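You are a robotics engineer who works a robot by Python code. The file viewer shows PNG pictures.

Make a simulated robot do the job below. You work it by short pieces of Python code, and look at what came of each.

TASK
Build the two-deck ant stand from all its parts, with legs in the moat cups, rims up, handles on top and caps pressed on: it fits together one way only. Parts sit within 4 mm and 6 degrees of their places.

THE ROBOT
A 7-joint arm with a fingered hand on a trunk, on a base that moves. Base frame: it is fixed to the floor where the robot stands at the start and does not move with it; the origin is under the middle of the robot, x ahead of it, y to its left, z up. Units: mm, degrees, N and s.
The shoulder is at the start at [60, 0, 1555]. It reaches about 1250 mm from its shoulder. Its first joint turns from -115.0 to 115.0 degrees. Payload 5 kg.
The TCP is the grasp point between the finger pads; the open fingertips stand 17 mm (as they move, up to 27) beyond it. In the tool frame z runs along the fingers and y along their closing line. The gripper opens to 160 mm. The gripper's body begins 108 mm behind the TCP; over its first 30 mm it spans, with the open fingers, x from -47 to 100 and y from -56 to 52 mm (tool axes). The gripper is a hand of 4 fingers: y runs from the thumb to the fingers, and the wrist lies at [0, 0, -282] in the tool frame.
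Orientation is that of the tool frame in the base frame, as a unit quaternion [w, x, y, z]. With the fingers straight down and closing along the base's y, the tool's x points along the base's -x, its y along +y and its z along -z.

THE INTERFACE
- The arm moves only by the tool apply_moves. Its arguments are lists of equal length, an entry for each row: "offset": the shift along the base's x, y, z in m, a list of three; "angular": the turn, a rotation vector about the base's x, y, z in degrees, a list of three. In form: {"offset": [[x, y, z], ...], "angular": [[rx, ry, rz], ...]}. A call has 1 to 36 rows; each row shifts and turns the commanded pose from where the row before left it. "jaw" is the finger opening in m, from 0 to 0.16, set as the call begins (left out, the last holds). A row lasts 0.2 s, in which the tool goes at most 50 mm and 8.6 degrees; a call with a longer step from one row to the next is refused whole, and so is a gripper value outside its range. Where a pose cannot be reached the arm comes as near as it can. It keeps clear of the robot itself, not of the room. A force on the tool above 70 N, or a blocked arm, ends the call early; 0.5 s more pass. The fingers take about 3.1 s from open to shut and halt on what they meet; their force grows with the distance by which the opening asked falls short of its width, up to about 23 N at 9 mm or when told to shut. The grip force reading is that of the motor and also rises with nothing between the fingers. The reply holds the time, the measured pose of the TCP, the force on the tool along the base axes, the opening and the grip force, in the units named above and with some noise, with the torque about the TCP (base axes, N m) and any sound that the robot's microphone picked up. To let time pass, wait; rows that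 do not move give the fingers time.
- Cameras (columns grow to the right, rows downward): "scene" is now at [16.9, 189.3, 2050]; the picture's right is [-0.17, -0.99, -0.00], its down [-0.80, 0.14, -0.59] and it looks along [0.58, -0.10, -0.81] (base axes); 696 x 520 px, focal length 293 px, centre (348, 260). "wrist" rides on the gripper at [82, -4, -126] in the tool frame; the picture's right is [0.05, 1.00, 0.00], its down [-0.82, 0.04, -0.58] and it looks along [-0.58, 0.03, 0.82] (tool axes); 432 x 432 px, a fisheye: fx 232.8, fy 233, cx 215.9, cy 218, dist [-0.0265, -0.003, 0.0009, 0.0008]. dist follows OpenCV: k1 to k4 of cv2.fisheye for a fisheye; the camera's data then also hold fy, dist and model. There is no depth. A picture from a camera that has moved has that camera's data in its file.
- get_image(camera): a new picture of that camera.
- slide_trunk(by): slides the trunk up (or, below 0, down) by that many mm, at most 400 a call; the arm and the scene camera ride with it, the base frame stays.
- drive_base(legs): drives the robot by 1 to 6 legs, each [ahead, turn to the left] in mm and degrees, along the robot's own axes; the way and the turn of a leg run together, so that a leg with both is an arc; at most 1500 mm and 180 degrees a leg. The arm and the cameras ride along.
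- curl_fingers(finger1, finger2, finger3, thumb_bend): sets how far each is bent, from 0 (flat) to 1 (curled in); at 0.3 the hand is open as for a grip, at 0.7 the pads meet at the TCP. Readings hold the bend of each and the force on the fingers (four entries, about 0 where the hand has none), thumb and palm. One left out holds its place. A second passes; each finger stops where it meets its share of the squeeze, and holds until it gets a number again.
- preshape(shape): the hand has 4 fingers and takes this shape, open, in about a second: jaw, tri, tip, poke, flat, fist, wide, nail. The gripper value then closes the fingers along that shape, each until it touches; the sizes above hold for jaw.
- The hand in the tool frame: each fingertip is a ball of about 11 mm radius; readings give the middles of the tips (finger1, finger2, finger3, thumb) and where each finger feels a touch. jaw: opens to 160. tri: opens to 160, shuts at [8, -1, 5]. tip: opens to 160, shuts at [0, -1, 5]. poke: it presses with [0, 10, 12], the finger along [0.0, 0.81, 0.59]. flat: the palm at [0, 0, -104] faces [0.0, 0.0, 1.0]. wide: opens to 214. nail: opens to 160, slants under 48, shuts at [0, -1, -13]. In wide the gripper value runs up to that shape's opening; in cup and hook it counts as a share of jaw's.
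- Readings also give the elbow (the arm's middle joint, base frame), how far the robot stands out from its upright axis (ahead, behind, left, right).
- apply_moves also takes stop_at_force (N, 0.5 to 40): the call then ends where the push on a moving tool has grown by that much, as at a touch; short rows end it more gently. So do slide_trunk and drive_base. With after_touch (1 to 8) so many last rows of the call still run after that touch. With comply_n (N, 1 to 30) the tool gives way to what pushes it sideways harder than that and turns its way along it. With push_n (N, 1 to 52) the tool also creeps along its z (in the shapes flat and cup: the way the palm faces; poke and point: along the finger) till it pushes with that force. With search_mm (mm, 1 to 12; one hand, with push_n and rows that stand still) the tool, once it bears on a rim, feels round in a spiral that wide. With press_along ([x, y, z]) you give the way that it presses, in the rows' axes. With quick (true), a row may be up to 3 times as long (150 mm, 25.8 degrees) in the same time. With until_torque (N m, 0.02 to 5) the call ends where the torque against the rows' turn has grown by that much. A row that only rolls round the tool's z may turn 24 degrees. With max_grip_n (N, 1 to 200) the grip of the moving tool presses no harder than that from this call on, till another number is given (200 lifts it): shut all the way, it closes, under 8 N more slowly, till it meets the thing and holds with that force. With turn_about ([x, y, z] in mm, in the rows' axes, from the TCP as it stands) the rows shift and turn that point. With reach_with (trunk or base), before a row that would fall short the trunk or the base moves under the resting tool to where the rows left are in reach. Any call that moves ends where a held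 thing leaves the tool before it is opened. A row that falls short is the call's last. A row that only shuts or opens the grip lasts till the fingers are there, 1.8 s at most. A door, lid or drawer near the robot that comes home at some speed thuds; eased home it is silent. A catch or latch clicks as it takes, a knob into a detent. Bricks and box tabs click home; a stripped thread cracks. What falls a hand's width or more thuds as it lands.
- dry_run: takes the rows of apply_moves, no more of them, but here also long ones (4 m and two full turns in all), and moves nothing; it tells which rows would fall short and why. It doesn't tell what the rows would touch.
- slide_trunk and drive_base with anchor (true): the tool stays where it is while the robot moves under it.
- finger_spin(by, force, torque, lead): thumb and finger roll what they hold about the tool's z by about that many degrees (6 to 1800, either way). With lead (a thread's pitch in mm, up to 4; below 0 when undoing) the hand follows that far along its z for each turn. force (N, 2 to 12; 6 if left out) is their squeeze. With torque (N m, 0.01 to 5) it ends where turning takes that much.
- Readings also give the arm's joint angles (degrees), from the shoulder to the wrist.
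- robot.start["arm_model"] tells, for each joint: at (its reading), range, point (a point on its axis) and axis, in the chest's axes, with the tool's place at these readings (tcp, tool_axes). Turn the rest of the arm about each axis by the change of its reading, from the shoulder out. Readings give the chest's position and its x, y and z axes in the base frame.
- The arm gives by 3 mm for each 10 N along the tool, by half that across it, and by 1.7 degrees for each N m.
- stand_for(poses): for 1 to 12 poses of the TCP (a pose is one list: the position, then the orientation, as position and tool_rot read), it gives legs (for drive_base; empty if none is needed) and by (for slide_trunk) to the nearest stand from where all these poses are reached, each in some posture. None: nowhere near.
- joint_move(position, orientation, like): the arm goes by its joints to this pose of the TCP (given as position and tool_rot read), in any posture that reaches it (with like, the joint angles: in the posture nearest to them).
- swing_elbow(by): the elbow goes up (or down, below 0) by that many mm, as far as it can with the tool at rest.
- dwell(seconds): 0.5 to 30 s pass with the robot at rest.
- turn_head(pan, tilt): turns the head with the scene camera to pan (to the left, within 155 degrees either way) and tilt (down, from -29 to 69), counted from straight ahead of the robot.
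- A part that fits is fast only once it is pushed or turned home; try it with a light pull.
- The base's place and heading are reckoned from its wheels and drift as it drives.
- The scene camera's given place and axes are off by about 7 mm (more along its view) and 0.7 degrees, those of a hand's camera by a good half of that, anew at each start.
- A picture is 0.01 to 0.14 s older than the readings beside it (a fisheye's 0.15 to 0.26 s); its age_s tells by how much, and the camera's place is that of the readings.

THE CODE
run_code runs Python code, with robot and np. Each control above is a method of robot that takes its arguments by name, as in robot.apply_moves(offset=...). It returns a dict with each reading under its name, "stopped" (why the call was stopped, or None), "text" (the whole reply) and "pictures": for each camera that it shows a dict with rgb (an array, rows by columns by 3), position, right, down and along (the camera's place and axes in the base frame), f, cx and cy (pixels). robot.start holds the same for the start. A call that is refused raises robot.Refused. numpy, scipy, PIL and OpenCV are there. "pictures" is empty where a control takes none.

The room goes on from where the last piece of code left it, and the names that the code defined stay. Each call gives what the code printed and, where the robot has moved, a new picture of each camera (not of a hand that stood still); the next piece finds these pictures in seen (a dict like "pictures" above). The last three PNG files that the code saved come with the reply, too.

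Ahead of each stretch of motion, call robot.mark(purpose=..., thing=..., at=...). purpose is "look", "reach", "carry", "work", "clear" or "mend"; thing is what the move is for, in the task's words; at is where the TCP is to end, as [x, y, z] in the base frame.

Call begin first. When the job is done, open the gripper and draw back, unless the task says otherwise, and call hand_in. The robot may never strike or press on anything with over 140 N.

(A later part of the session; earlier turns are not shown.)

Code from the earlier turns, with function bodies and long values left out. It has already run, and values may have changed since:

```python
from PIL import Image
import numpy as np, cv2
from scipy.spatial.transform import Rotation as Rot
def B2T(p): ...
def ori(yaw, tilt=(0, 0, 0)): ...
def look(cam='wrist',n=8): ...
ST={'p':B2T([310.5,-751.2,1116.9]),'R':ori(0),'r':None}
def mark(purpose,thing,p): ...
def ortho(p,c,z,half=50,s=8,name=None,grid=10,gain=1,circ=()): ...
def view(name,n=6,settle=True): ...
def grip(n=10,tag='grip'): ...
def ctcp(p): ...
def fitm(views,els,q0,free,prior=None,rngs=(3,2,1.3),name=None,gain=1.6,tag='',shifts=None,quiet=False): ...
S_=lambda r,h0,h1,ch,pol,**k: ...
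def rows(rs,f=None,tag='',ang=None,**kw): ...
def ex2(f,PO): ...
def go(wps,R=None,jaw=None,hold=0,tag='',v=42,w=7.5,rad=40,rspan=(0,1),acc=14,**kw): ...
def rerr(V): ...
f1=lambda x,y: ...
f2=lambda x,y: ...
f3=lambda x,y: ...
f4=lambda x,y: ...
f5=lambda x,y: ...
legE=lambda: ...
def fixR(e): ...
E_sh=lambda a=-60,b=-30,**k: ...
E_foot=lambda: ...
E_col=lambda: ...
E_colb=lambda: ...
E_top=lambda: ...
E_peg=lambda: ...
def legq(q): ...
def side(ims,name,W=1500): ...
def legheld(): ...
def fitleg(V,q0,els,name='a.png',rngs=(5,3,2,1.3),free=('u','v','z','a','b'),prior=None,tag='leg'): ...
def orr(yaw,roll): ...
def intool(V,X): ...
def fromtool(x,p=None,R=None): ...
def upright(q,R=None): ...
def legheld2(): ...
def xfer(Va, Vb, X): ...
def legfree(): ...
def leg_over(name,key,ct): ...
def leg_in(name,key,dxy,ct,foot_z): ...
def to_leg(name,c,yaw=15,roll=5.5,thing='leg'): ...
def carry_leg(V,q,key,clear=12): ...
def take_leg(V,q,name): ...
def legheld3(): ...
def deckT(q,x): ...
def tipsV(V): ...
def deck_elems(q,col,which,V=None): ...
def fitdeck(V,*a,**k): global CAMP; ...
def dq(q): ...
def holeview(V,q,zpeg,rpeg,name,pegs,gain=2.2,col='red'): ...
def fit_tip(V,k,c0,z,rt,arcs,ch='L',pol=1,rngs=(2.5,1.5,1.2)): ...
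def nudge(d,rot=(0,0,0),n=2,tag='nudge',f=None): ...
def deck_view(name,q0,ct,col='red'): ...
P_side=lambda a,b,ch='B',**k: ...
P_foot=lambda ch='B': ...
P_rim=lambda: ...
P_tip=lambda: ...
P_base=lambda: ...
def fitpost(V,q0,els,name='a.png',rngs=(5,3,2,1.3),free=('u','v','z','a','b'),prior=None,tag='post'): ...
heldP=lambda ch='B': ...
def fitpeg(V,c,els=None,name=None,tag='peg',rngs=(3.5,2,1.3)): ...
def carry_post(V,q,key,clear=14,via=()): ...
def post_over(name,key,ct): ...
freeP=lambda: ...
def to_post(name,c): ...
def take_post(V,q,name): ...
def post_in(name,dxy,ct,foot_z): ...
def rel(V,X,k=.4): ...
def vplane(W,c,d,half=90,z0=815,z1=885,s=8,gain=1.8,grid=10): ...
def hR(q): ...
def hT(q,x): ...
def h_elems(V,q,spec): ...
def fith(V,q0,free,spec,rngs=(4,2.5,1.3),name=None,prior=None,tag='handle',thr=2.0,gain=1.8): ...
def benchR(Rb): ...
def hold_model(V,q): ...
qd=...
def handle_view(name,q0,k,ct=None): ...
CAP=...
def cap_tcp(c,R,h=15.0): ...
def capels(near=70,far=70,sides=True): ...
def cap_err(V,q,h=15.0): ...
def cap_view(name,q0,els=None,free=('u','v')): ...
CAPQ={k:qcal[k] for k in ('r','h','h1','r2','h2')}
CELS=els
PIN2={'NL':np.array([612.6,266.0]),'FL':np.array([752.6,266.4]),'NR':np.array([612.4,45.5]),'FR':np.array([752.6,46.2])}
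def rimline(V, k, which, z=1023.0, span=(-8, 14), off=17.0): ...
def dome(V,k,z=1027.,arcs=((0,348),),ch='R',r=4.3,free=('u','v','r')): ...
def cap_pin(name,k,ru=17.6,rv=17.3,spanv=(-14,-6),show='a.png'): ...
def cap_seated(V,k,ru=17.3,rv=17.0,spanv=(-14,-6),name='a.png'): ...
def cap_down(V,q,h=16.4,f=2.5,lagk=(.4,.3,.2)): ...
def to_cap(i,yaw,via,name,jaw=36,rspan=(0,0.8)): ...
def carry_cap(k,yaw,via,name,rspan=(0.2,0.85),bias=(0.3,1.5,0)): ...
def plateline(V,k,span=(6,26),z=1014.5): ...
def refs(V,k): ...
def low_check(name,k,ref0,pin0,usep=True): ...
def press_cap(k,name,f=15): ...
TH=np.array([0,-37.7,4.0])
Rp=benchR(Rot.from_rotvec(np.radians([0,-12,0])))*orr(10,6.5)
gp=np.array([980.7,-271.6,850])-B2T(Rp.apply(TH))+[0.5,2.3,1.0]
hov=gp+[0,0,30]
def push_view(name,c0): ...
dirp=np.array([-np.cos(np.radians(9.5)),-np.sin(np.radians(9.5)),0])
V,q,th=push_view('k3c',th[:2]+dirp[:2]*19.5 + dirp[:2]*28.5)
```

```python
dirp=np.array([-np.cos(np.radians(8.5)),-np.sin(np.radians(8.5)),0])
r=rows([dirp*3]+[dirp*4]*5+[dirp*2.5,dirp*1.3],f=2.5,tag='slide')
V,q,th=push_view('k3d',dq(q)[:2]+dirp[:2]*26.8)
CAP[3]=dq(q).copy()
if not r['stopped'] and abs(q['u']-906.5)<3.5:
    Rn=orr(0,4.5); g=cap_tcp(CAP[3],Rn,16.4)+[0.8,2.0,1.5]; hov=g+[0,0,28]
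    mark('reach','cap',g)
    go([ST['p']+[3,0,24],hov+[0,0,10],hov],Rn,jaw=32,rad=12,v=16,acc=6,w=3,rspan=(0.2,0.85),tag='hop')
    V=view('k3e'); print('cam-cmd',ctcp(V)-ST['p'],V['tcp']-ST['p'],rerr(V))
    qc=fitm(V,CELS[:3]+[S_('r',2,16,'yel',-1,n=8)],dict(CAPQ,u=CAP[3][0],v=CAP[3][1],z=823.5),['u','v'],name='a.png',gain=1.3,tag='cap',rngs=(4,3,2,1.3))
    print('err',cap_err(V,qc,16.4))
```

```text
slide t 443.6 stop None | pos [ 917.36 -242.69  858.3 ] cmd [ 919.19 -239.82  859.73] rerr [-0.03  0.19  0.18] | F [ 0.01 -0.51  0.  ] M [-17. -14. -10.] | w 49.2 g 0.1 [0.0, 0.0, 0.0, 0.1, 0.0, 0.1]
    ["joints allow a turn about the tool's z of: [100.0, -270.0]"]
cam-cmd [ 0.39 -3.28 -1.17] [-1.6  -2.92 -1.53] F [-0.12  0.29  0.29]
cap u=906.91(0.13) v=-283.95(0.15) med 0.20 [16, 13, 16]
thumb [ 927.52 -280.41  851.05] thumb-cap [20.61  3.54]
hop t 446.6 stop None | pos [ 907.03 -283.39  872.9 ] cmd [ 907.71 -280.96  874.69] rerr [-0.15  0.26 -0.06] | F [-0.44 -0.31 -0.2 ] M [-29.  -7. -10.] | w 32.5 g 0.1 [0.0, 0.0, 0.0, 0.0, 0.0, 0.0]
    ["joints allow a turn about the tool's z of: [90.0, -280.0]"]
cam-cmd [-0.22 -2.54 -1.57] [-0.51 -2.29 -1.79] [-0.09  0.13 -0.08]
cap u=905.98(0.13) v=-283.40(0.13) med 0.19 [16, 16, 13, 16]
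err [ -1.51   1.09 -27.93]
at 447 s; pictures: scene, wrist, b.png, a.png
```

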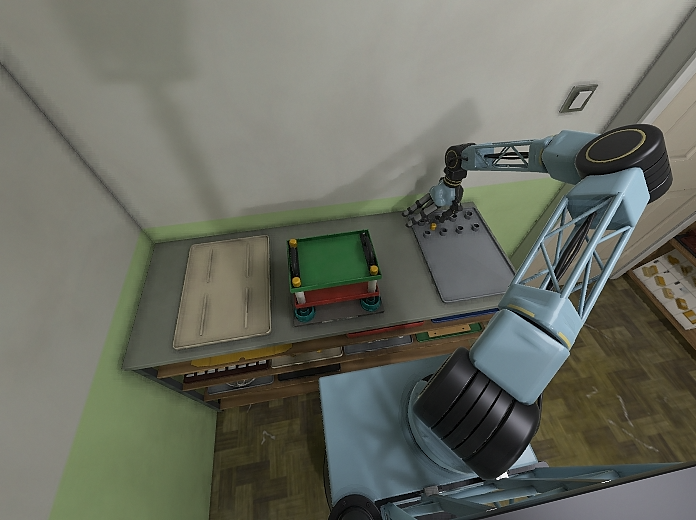

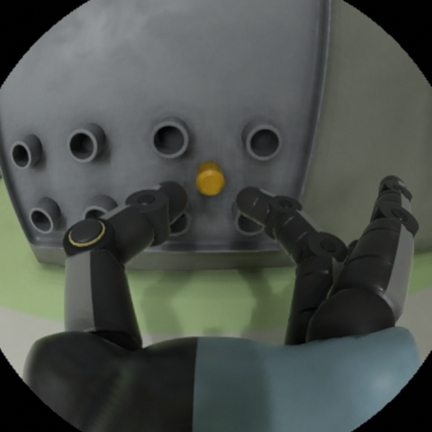

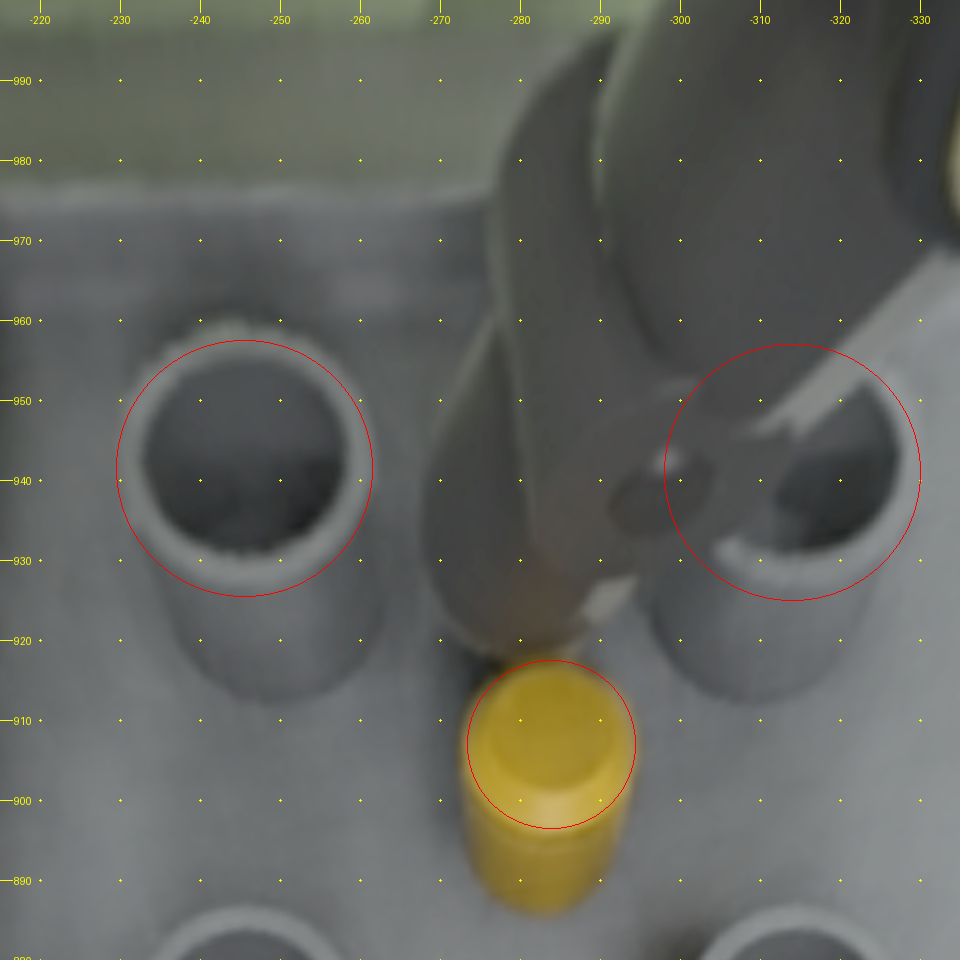

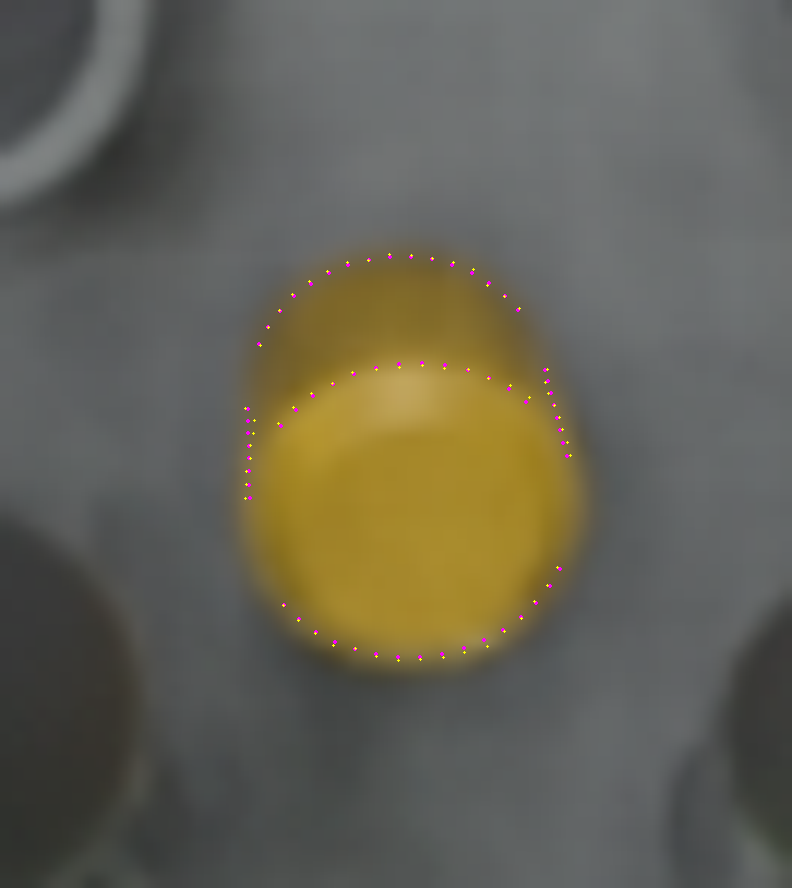

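```python
r=cap_down(V,qc,h=16.7,lagk=(0,.15,0))
V,qc=cap_view('k3f',qc,CELS[:3])
e=cap_err(V,qc,16.4); ex=e@B2T(ST['R'].apply([1,0,0])); print('err',e,'along x',ex)
if abs(ex)<1.5 and abs(e[2])<1.8:
    grip(10)
    V=view('k3g'); qk=fitm(V,CELS,dict(qc),['u','v','a','b'],name='a.png',gain=1.3,tag='cap',prior=dict(a=5,b=5),rngs=(2,1.3)); cct=intool(V,dq(qk)); print('in tool',cct,ctcp(V),V['tcp'])
```

```text
down t 448.9 stop None | pos [ 904.84 -282.35  846.3 ] cmd [ 906.2  -280.24  847.06] rerr [-0.26  0.25 -0.06] | F [-0.13 -0.34  0.2 ] M [ 3. 31. 10.] | w 32.5 g 0.1 [0.0, 0.0, 0.1, 0.1, 0.1, 0.0]
    ["joints allow a turn about the tool's z of: [90.0, -280.0]"]
cam-cmd [ 0.74 -2.63 -1.02] [-1.55 -2.16 -0.56] [-0.18  0.11 -0.13] [0.04, 0.21, -0.22]
cap u=906.24(0.12) v=-283.98(0.17) med 0.20 [16, 16, 13]
in tool [ 0.7  -2.88 22.38] err [-0.7  -0.12 -2.25]
err [-0.7  -0.12 -0.85] along x 0.6961384890673799
grip t 450.9 stop None | pos [ 904.65 -282.39  846.4 ] cmd [ 906.2  -280.24  847.06] rerr [-0.26  0.25 -0.06] | F [ 0.9  0.1 -0.1] M [ -4.  20. -20.] | w 18.4 g 9.8 [0.0, 8.9, 0.0, 0.0, 8.9, 0.1]
    ['mean force: [0.16, 0.1, 0.15]', 'touch: [-, [-0.6, 10.5, 5.1], -, [0.4, -10.6, 5.3]]', "joints allow a turn about the tool's z of: [90.0, -280.0]"]
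    tips [[30.6, 113.1, -5.1], [-0.1, 18.6, 5.7], [-29.9, 110.8, -3.2], [0.7, -21.1, 4.6]]
cap u=906.64(0.22) v=-282.87(0.26) a=0.01(0.65) b=-0.25(1.07) med 0.17 [16, 16, 13, 10]
in tool [ 0.3  -1.77 22.37] [ 906.94 -282.87  845.94] [ 904.65 -282.39  846.5 ]
at 451 s; pictures: scene, wrist, a.png
```

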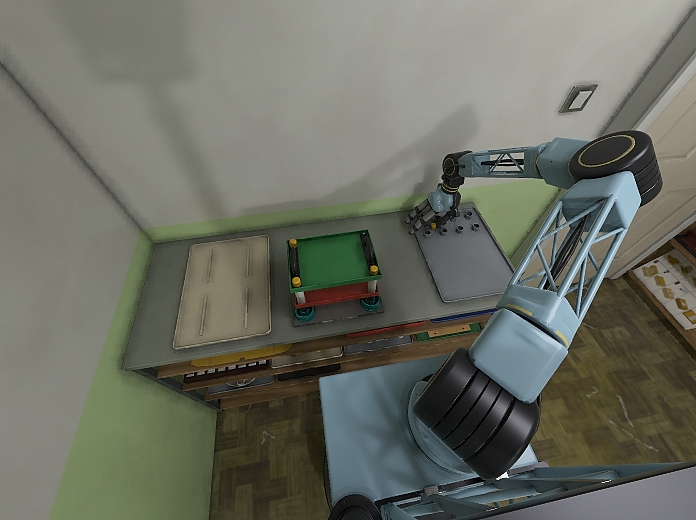

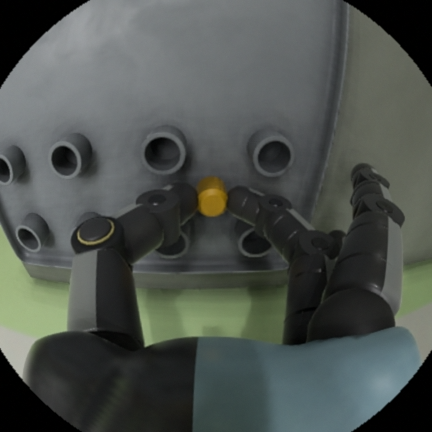

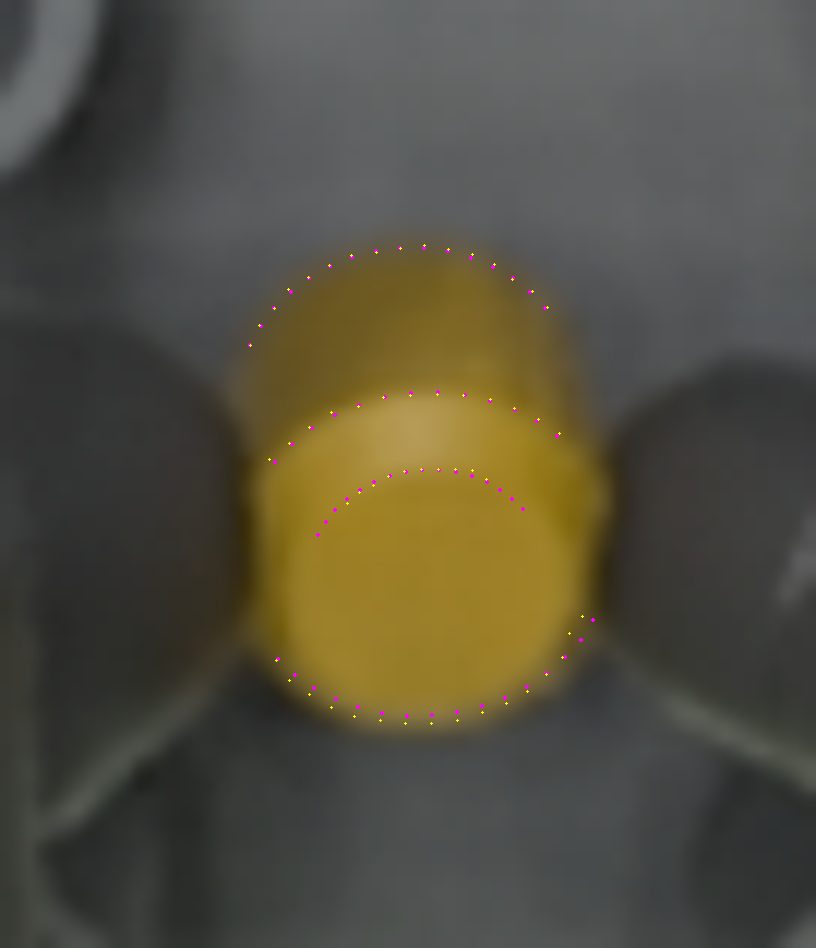

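```python
cct=cct+[-0.1,0,0.2]
V,q,c=carry_cap('FR',0,[ST['p']+[0,0,70],[860,-200,1128]],'k3h',bias=(1.0,2.3,-1))
print(dome(V,'FR',z=1030.4,arcs=((40,320),)),dome(V,'FR',z=1030.4,arcs=((40,320),),r=4.1,free=('u','v')))
print(rimline(V,'FR','v',span=(12,36)),plateline(V,'FR',(12,28)),rimline(V,'FR','u',span=(30,60)),rimline(V,'FR','u',span=(170,200)))
```

```text
carry t 455.4 stop None | pos [ 753.38   46.67 1081.6 ] cmd [ 753.8    48.49 1083.14] rerr [-0.26  0.25 -0.06] | F [ 0.35  0.28 -0.7 ] M [-17. -14.  20.] | w 18.4 g 10.0 [0.0, 8.8, 0.0, 0.0, 8.8, 0.0]
    ['touch: [-, [-1.1, 11.3, 4.3], -, [1.0, -10.4, 4.8]]', "joints allow a turn about the tool's z of: [60.0, -330.0]"]
cam-cmd [ 0.3  -2.52 -1.31] [-0.57 -2.06 -1.04] [-0.01  0.14 -0.08] F [0.43 0.1  0.29]
cap u=753.72(0.24) v=46.10(0.29) a=1.14(0.74) b=-0.32(1.10) med 0.21 [16, 16, 13]
model [ 753.9    45.98 1059.19]
(array([752.92,  46.09,   3.96]), 29) (array([752.98,  46.07,   4.1 ]), 29)
(np.float64(30.040835878228172), np.float64(0.17682810479010894), 25) (np.float64(57.526758030676554), np.float64(0.27678655691706583), 17) (np.float64(769.5999999999884), np.float64(0.6233189251227498), 31) (np.float64(767.9408226949522), np.float64(0.7597012550128392), 24)
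at 456 s; pictures: scene, wrist, a.png, b.png
```

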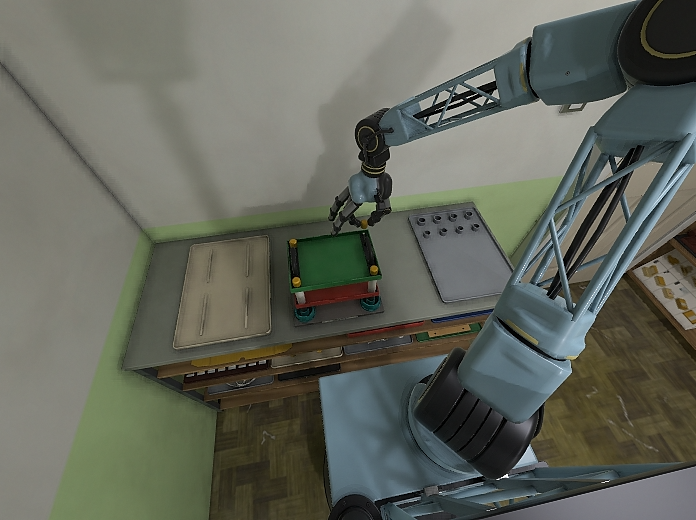

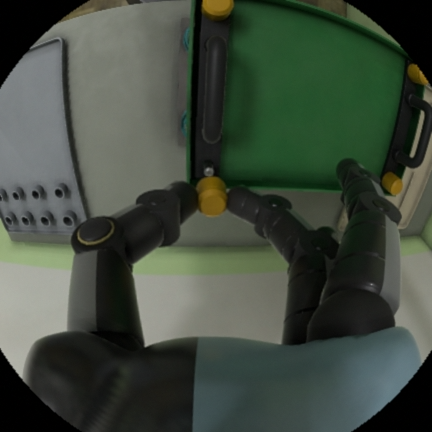

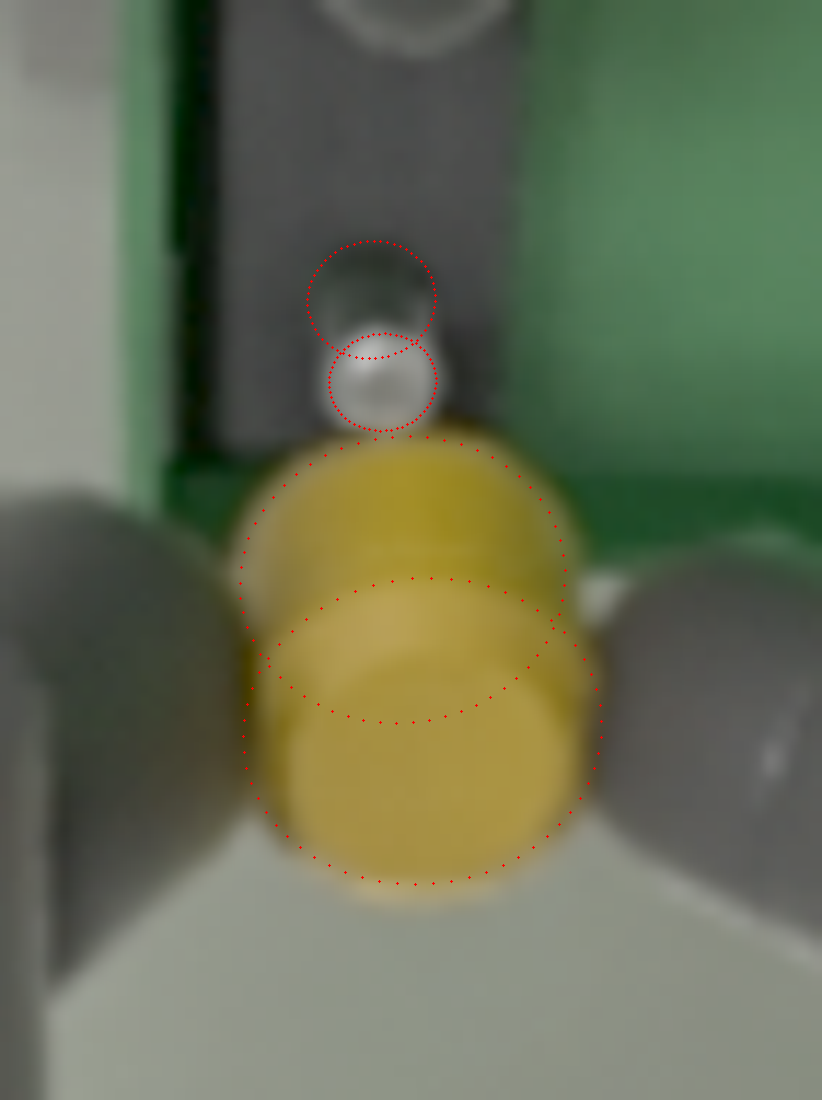

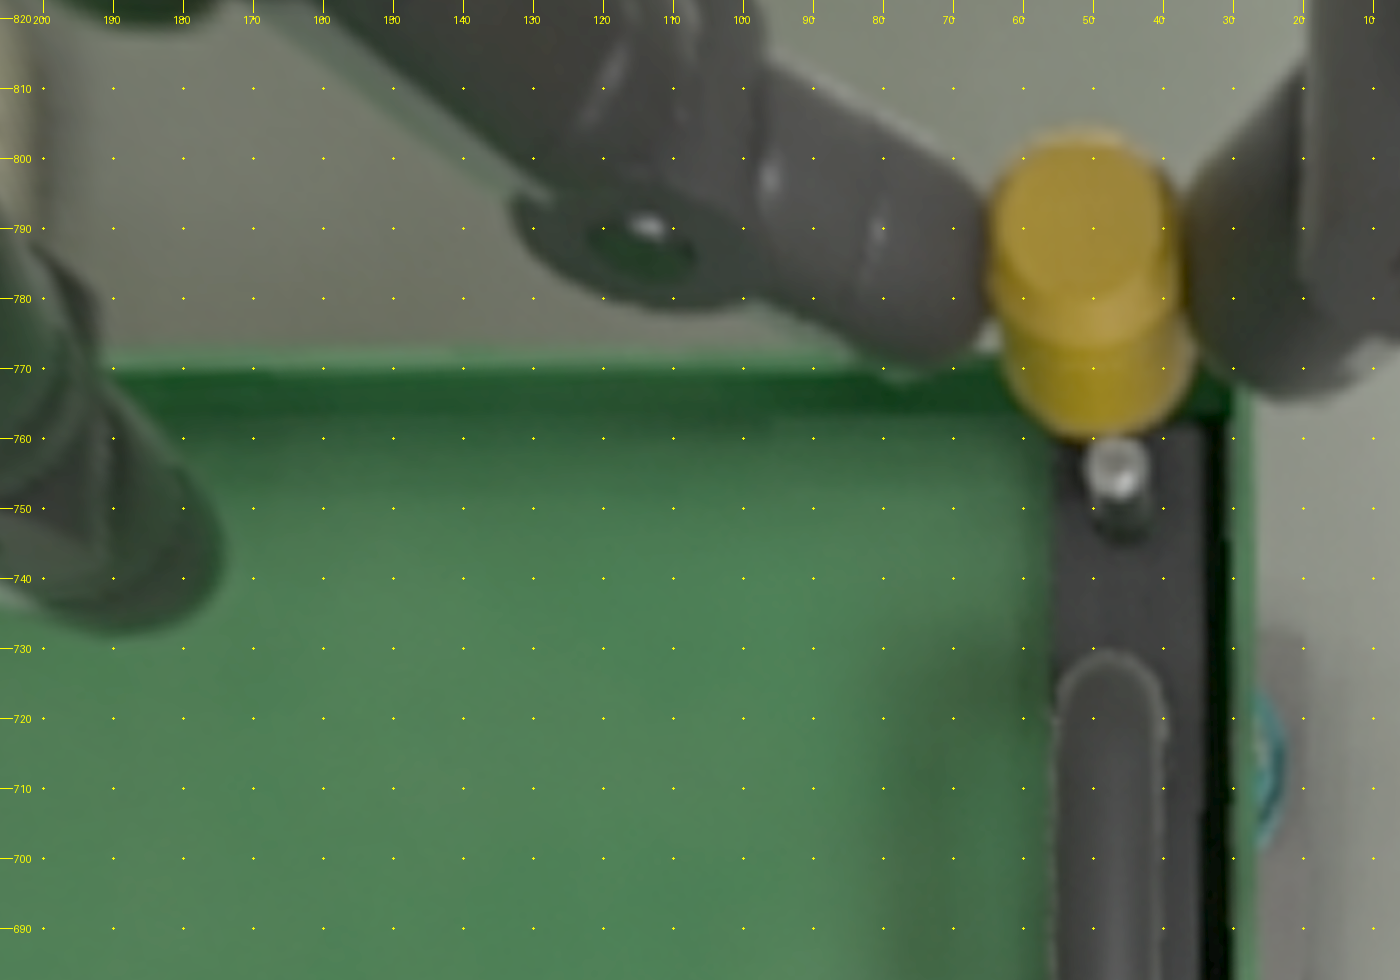

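```python
def refs(V,k):
    a=rimline(V,k,'u',span=(90,118)); b=rimline(V,k,'v',span=(14,36)); p=plateline(V,k,(14,28))
    print('refs',np.round(a,2),np.round(b,2),np.round(p,2)); return np.array([a[0],b[0],p[0]])
ref0=refs(V,'FR'); pin0=np.array([752.95,46.08])
rows([[-0.25,0.25,-7]]*2+[[0,0,-5],[0,0,-4],[0,0,-2.3]],f=3,tag='sink')
V,c,off=low_check('k3i','FR',ref0,pin0,usep=False); print(ctcp(V)-ST['p'],V['tcp']-ST['p'])
ortho(V,PIN2['FR']+[0,60],1023,(50,100),7,'b.png',gain=1.6)
```

```text
refs [769.89   0.14  29.  ] [30.04  0.18 23.  ] [57.53  0.27 15.  ]
sink t 457.4 stop None | pos [ 752.38   47.47 1056.3 ] cmd [ 753.3    48.99 1057.84] rerr [-0.26  0.25 -0.06] | F [ 0.11 -0.49  0.9 ] M [29.  7. 10.] | w 18.4 g 9.8 [0.1, 8.8, 0.0, 0.0, 8.9, 0.1]
    ['touch: [-, [-0.9, 11.0, 5.2], -, [-0.3, -10.3, 4.5]]', "joints allow a turn about the tool's z of: [60.0, -330.0]"]
cap u=753.96(0.20) v=46.09(0.25) a=1.26(0.69) b=-0.30(1.03) med 0.15 [16, 16, 13]
refs [771.95   0.09  29.  ] [29.92  0.35 23.  ] [56.22  0.75 12.  ]
model [ 754.25   45.98 1033.53] d [ 2.06 -0.12 -1.31] pin [755.01  45.96] pin-cap [ 0.91 -0.07] F [0.05 0.07 0.14]
[ 1.15 -3.02 -1.67] [-0.89 -1.62 -1.44]
at 458 s; pictures: scene, wrist, a.png, b.png
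```

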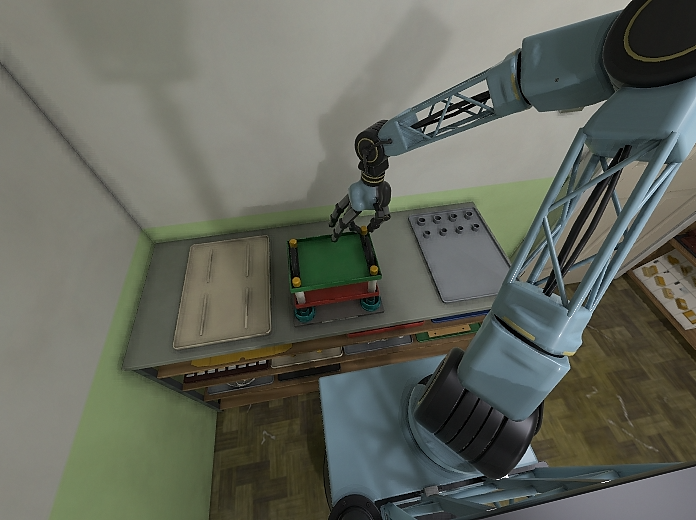

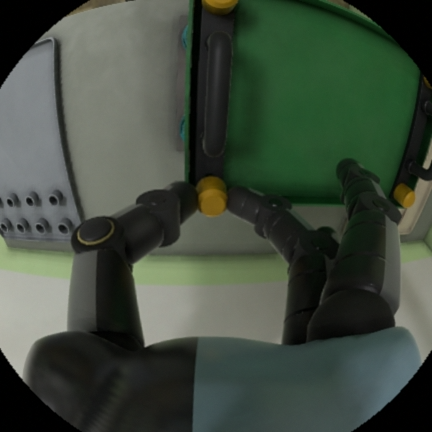

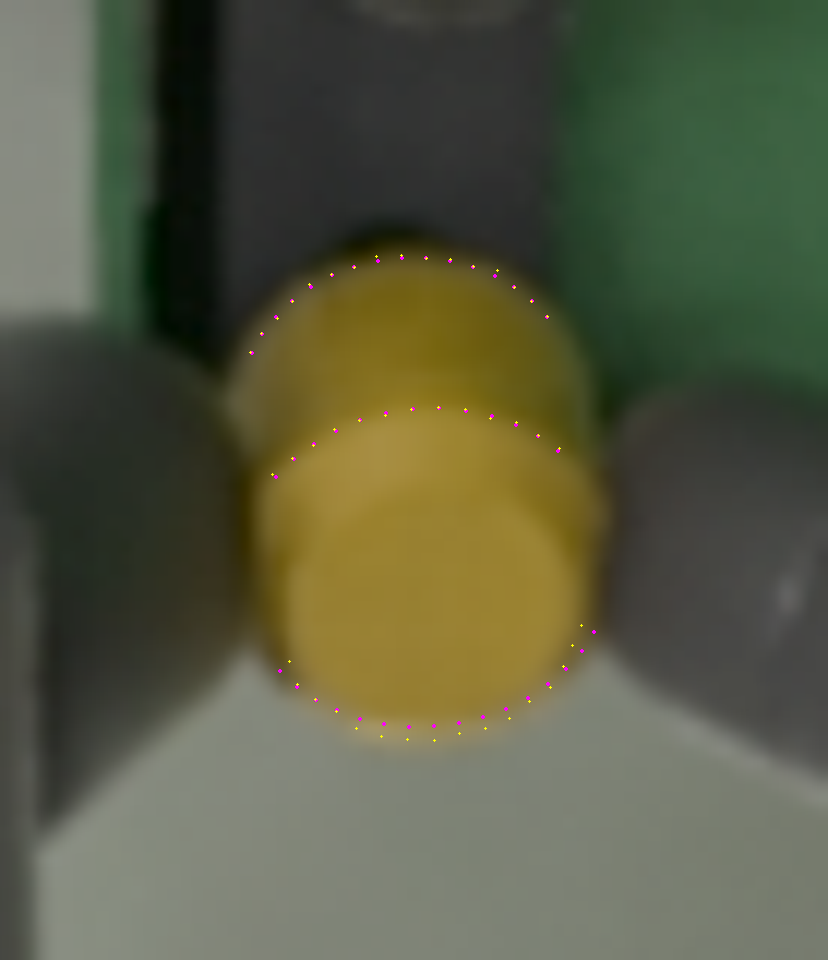

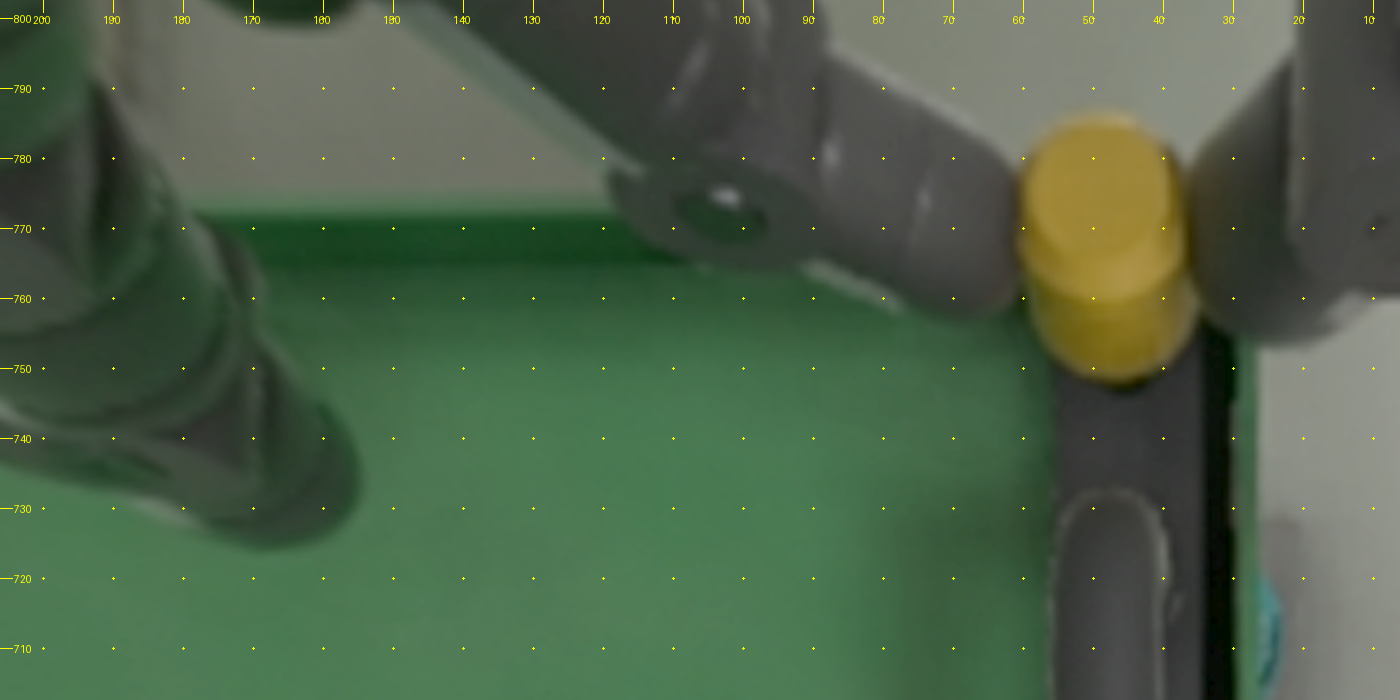

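```python
rows([[0.7,-0.2,-1.2]],tag='sink')
V,c,off=low_check('k3j','FR',ref0,pin0,usep=False); print(ctcp(V)-ST['p'],V['tcp']-ST['p'])
if np.hypot(*off)<0.8:
    r=rows([[off[0]*.5,off[1]*.5,-0.8]]+[[0,0,-0.8]]*2+[[0,0,-1.25]]*6,f=3,tag='onto pin')
    if not r['stopped']: V=press_cap('FR','k3k')
```

```text
sink t 458.4 stop None | pos [ 754.01   46.61 1055.5 ] cmd [ 754.     48.79 1056.64] rerr [-0.26  0.25 -0.06] | F [ 0.06 -0.7  -0.7 ] M [25. 26. 40.] | w 18.4 g 10.1 [0.0, 8.8, 0.0, 0.0, 8.8, 0.0]
    ['touch: [-, [-1.2, 11.4, 5.3], -, [0.7, -9.7, 5.4]]', "joints allow a turn about the tool's z of: [60.0, -330.0]"]
cap u=754.33(0.20) v=46.34(0.26) a=1.01(0.69) b=-0.48(1.10) med 0.17 [16, 16, 13]
refs [770.42   0.14  29.  ] [30.26  0.3  23.  ] [57.21  0.76 11.  ]
model [ 754.52   46.22 1032.38] d [ 0.53  0.22 -0.32] pin [753.48  46.3 ] pin-cap [-0.94  0.02] F [-0.   -0.53 -0.11]
[ 0.72 -2.58 -1.62] [-0.1  -2.11 -1.04]
at 459 s; pictures: scene, wrist, a.png
```

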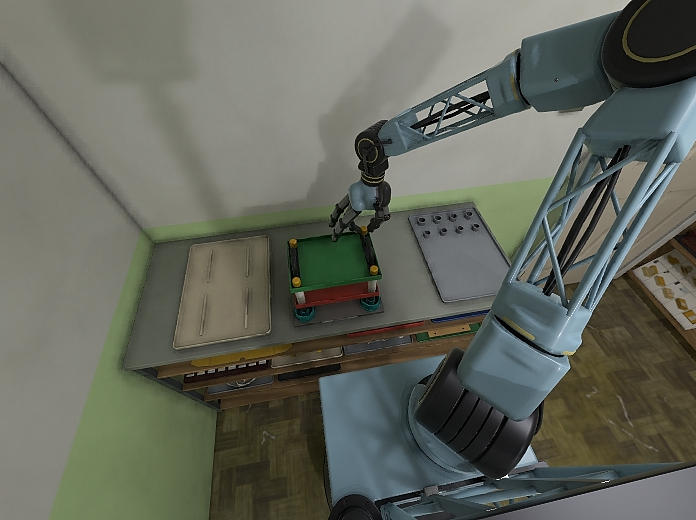

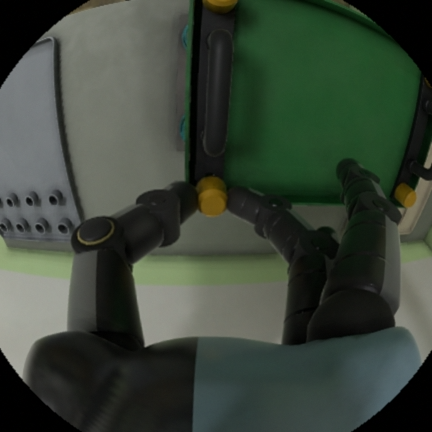

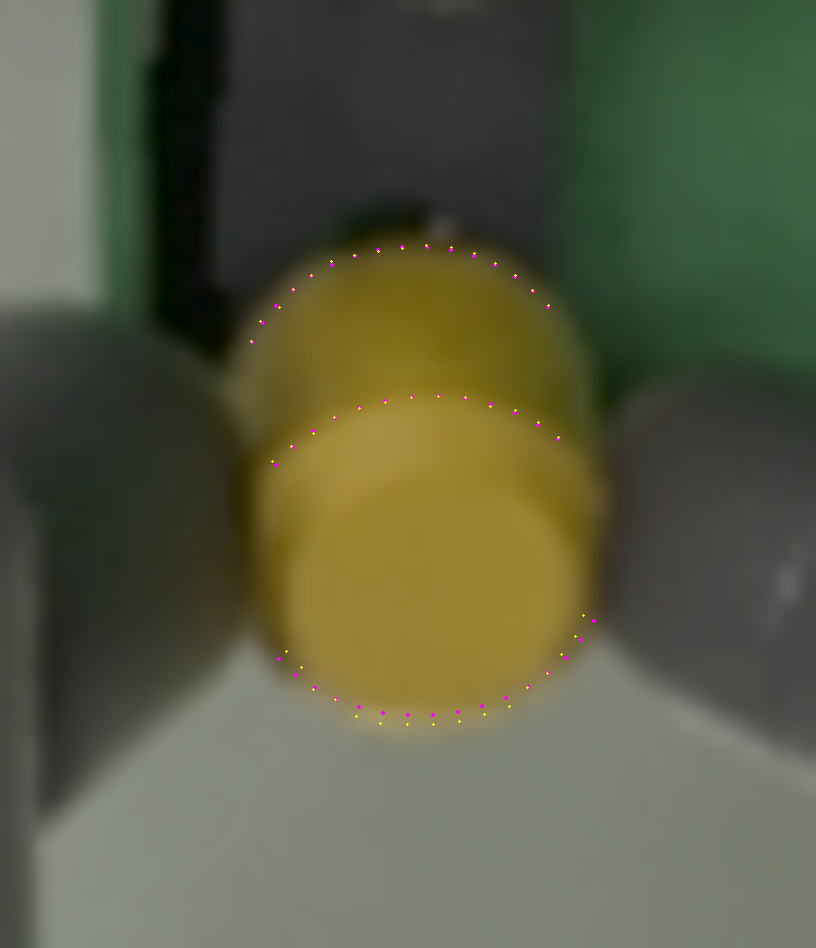

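```python
r=rows([[-0.6,0,-0.6]]+[[0,0,-0.8]]*2+[[0,0,-1.25]]*6,f=3,tag='onto pin')
if not r['stopped']: V=press_cap('FR','k3k')
else: V,c,off=low_check('k3k','FR',ref0,pin0,usep=False)
```

```text
onto pin t 460.9 stop None | pos [ 753.25   46.33 1045.9 ] cmd [ 753.4    48.79 1046.94] rerr [-0.26  0.25 -0.06] | F [-0.51 -0.01  0.3 ] M [29.  7. 30.] | w 18.4 g 10.4 [0.0, 8.9, 0.1, 0.0, 9.0, 0.0]
    ['touch: [-, [-1.6, 10.8, 5.4], -, [0.8, -11.1, 4.9]]', "joints allow a turn about the tool's z of: [60.0, -330.0]"]
open t 462.4 stop None | pos [ 753.13   46.41 1046.3 ] cmd [ 753.4    48.79 1046.94] rerr [-0.26  0.25 -0.06] | F [0.23 0.77 0.1 ] M [  4. -61. -10.] | w 30.2 g 0.1 [0.0, 0.0, 0.0, 0.0, 0.0, 0.0]
    ['mean force: [-0.06, -0.1, 0.04]', "joints allow a turn about the tool's z of: [60.0, -330.0]"]
F [-0.2   0.08  0.6 ]
cap dropped z=1016.18(0.35) v=46.07(0.21) med 0.44 [16, 16, 13, 15]
rise t 464.0 stop None | pos [ 753.53   45.58 1061.  ] cmd [ 753.4    48.39 1061.78] rerr [-0.26  0.25 -0.06] | F [ 0.07 -0.29  1.5 ] M [ 42.  40. -30.] | w 30.2 g 0.1 [0.0, 0.0, 0.0, 0.1, 0.1, 0.0]
    ["joints allow a turn about the tool's z of: [60.0, -330.0]"]
shut t 465.7 stop None | pos [ 753.31   45.63 1061.  ] cmd [ 753.4    48.39 1061.78] rerr [-0.26  0.25 -0.06] | F [ 0.41 -0.01  0.6 ] M [-24.  15. -40.] | w 0.0 g 19.9 [0.1, 0.0, 0.0, 0.0, 0.0, 0.0]
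    ['mean force: [0.12, -0.02, 0.14]', "joints allow a turn about the tool's z of: [60.0, -330.0]"]
press t 468.3 stop stopped in row 10: the force on the tool changed by as much as was asked; the commanded pose now lies on the row's line, as far along as the tool got | pos [ 753.5    45.26 1058.2 ] cmd [ 753.4    48.39 1058.2 ] rerr [ 0.01 -0.07 -0.07] | F [ 1.1  -0.78  4.3 ] M [ 8. 12. 20.] | w 0.0 g 9.5 [0.0, 0.0, 0.0, 0.0, 0.0, 0.1]
    ["joints allow a turn about the tool's z of: [60.0, -330.0]", 'heard: snap', "stopped in row 10: the force on the tool changed by as much as was asked; the commanded pose now lies on the row's line, as far along as the tool got"]
at 468 s; pictures: scene, wrist, a.png
```

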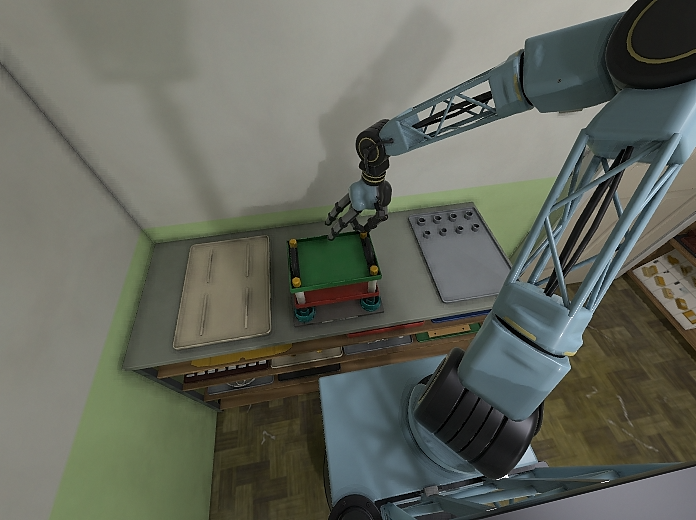

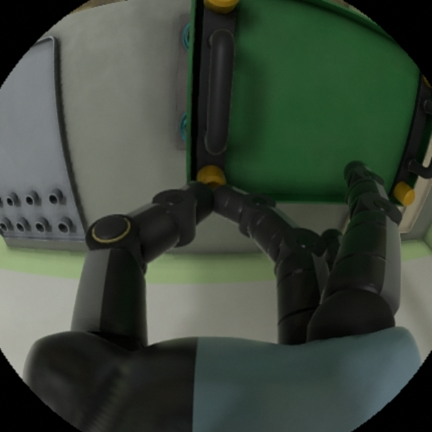

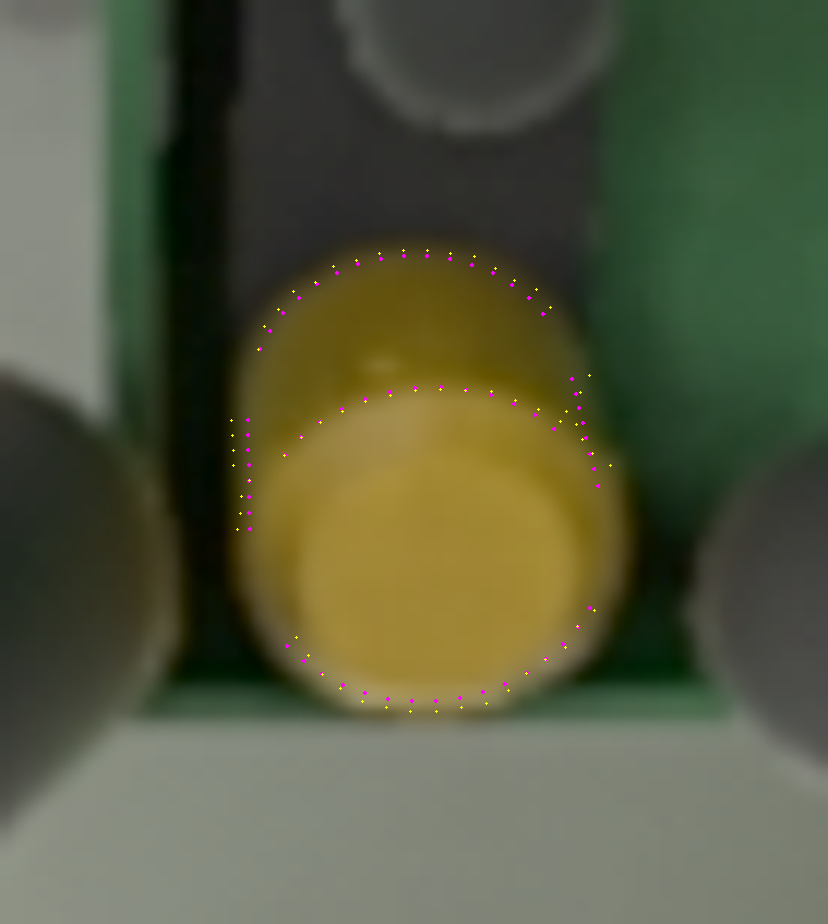

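```python
end=np.array([575,130,1175.])
mark('clear','ant stand',end)
go([ST['p']+[0,0,70],end],ori(0),jaw=160,rad=40,v=30,acc=10,rspan=(0.3,1),hold=4,tag='back')
V=view('final')
Image.fromarray(np.clip(255*(V['rgb']/255.)**(1/1.4),0,255).astype(np.uint8)).resize((1296,1296),Image.BICUBIC).save('a.png')
S=look('scene',6)
Image.fromarray(np.clip(255*(S['rgb']/255.)**(1/1.4),0,255).astype(np.uint8)).crop((160,180,540,360)).resize((1520,720),Image.BICUBIC).save('b.png')
for k in PIN2:
    q=fitm(V,CELS[:3]+[S_('r',2,16,'yel',-1,n=8)],dict(CAPQ,u=PIN2[k][0],v=PIN2[k][1],z=1015),['z','v'] ,tag=k,rngs=(3,2,1.3),prior=dict(v=1.0))
qf=fitdeck(V,dict(qd,u=682.5,v=156,z=1009.4),['u','v','z','rz','rx','ry'],'green',['wF','wL','wR'],rngs=(3,2,1.3),prior=dict(u=1,z=1,ry=.3))
```

```text
back t 471.6 stop None | pos [ 573.99  127.64 1175.3 ] cmd [ 575.  130. 1175.] rerr [ 0.09  0.24 -0.06] | F [ 0.26 -0.25 -0.5 ] M [ 34. -13.  40.] | w 159.2 g 0.1 [0.1, 0.0, 0.0, 0.1, 0.0, 0.0]
    ['mean force: [-0.1, -0.03, -0.13]', "joints allow a turn about the tool's z of: [40.0, -360.0]"]
NL z=1016.52(0.55) v=266.30(0.38) med 0.18 [16, 16, 13, 16]
FL z=1016.94(0.31) v=266.02(0.29) med 0.11 [16, 16, 12, 16]
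NR z=1017.59(0.52) v=44.95(0.36) med 0.22 [16, 16, 13, 15]
FR z=1017.32(0.34) v=45.71(0.30) med 0.18 [16, 16, 13, 16]
deck u=682.55(0.69) v=156.15(0.36) z=1009.75(0.50) rz=-0.08(0.28) rx=-0.17(0.44) ry=0.09(0.29) med 0.17 [16, 13, 24]
at 472 s; pictures: scene, wrist, a.png, b.png
```

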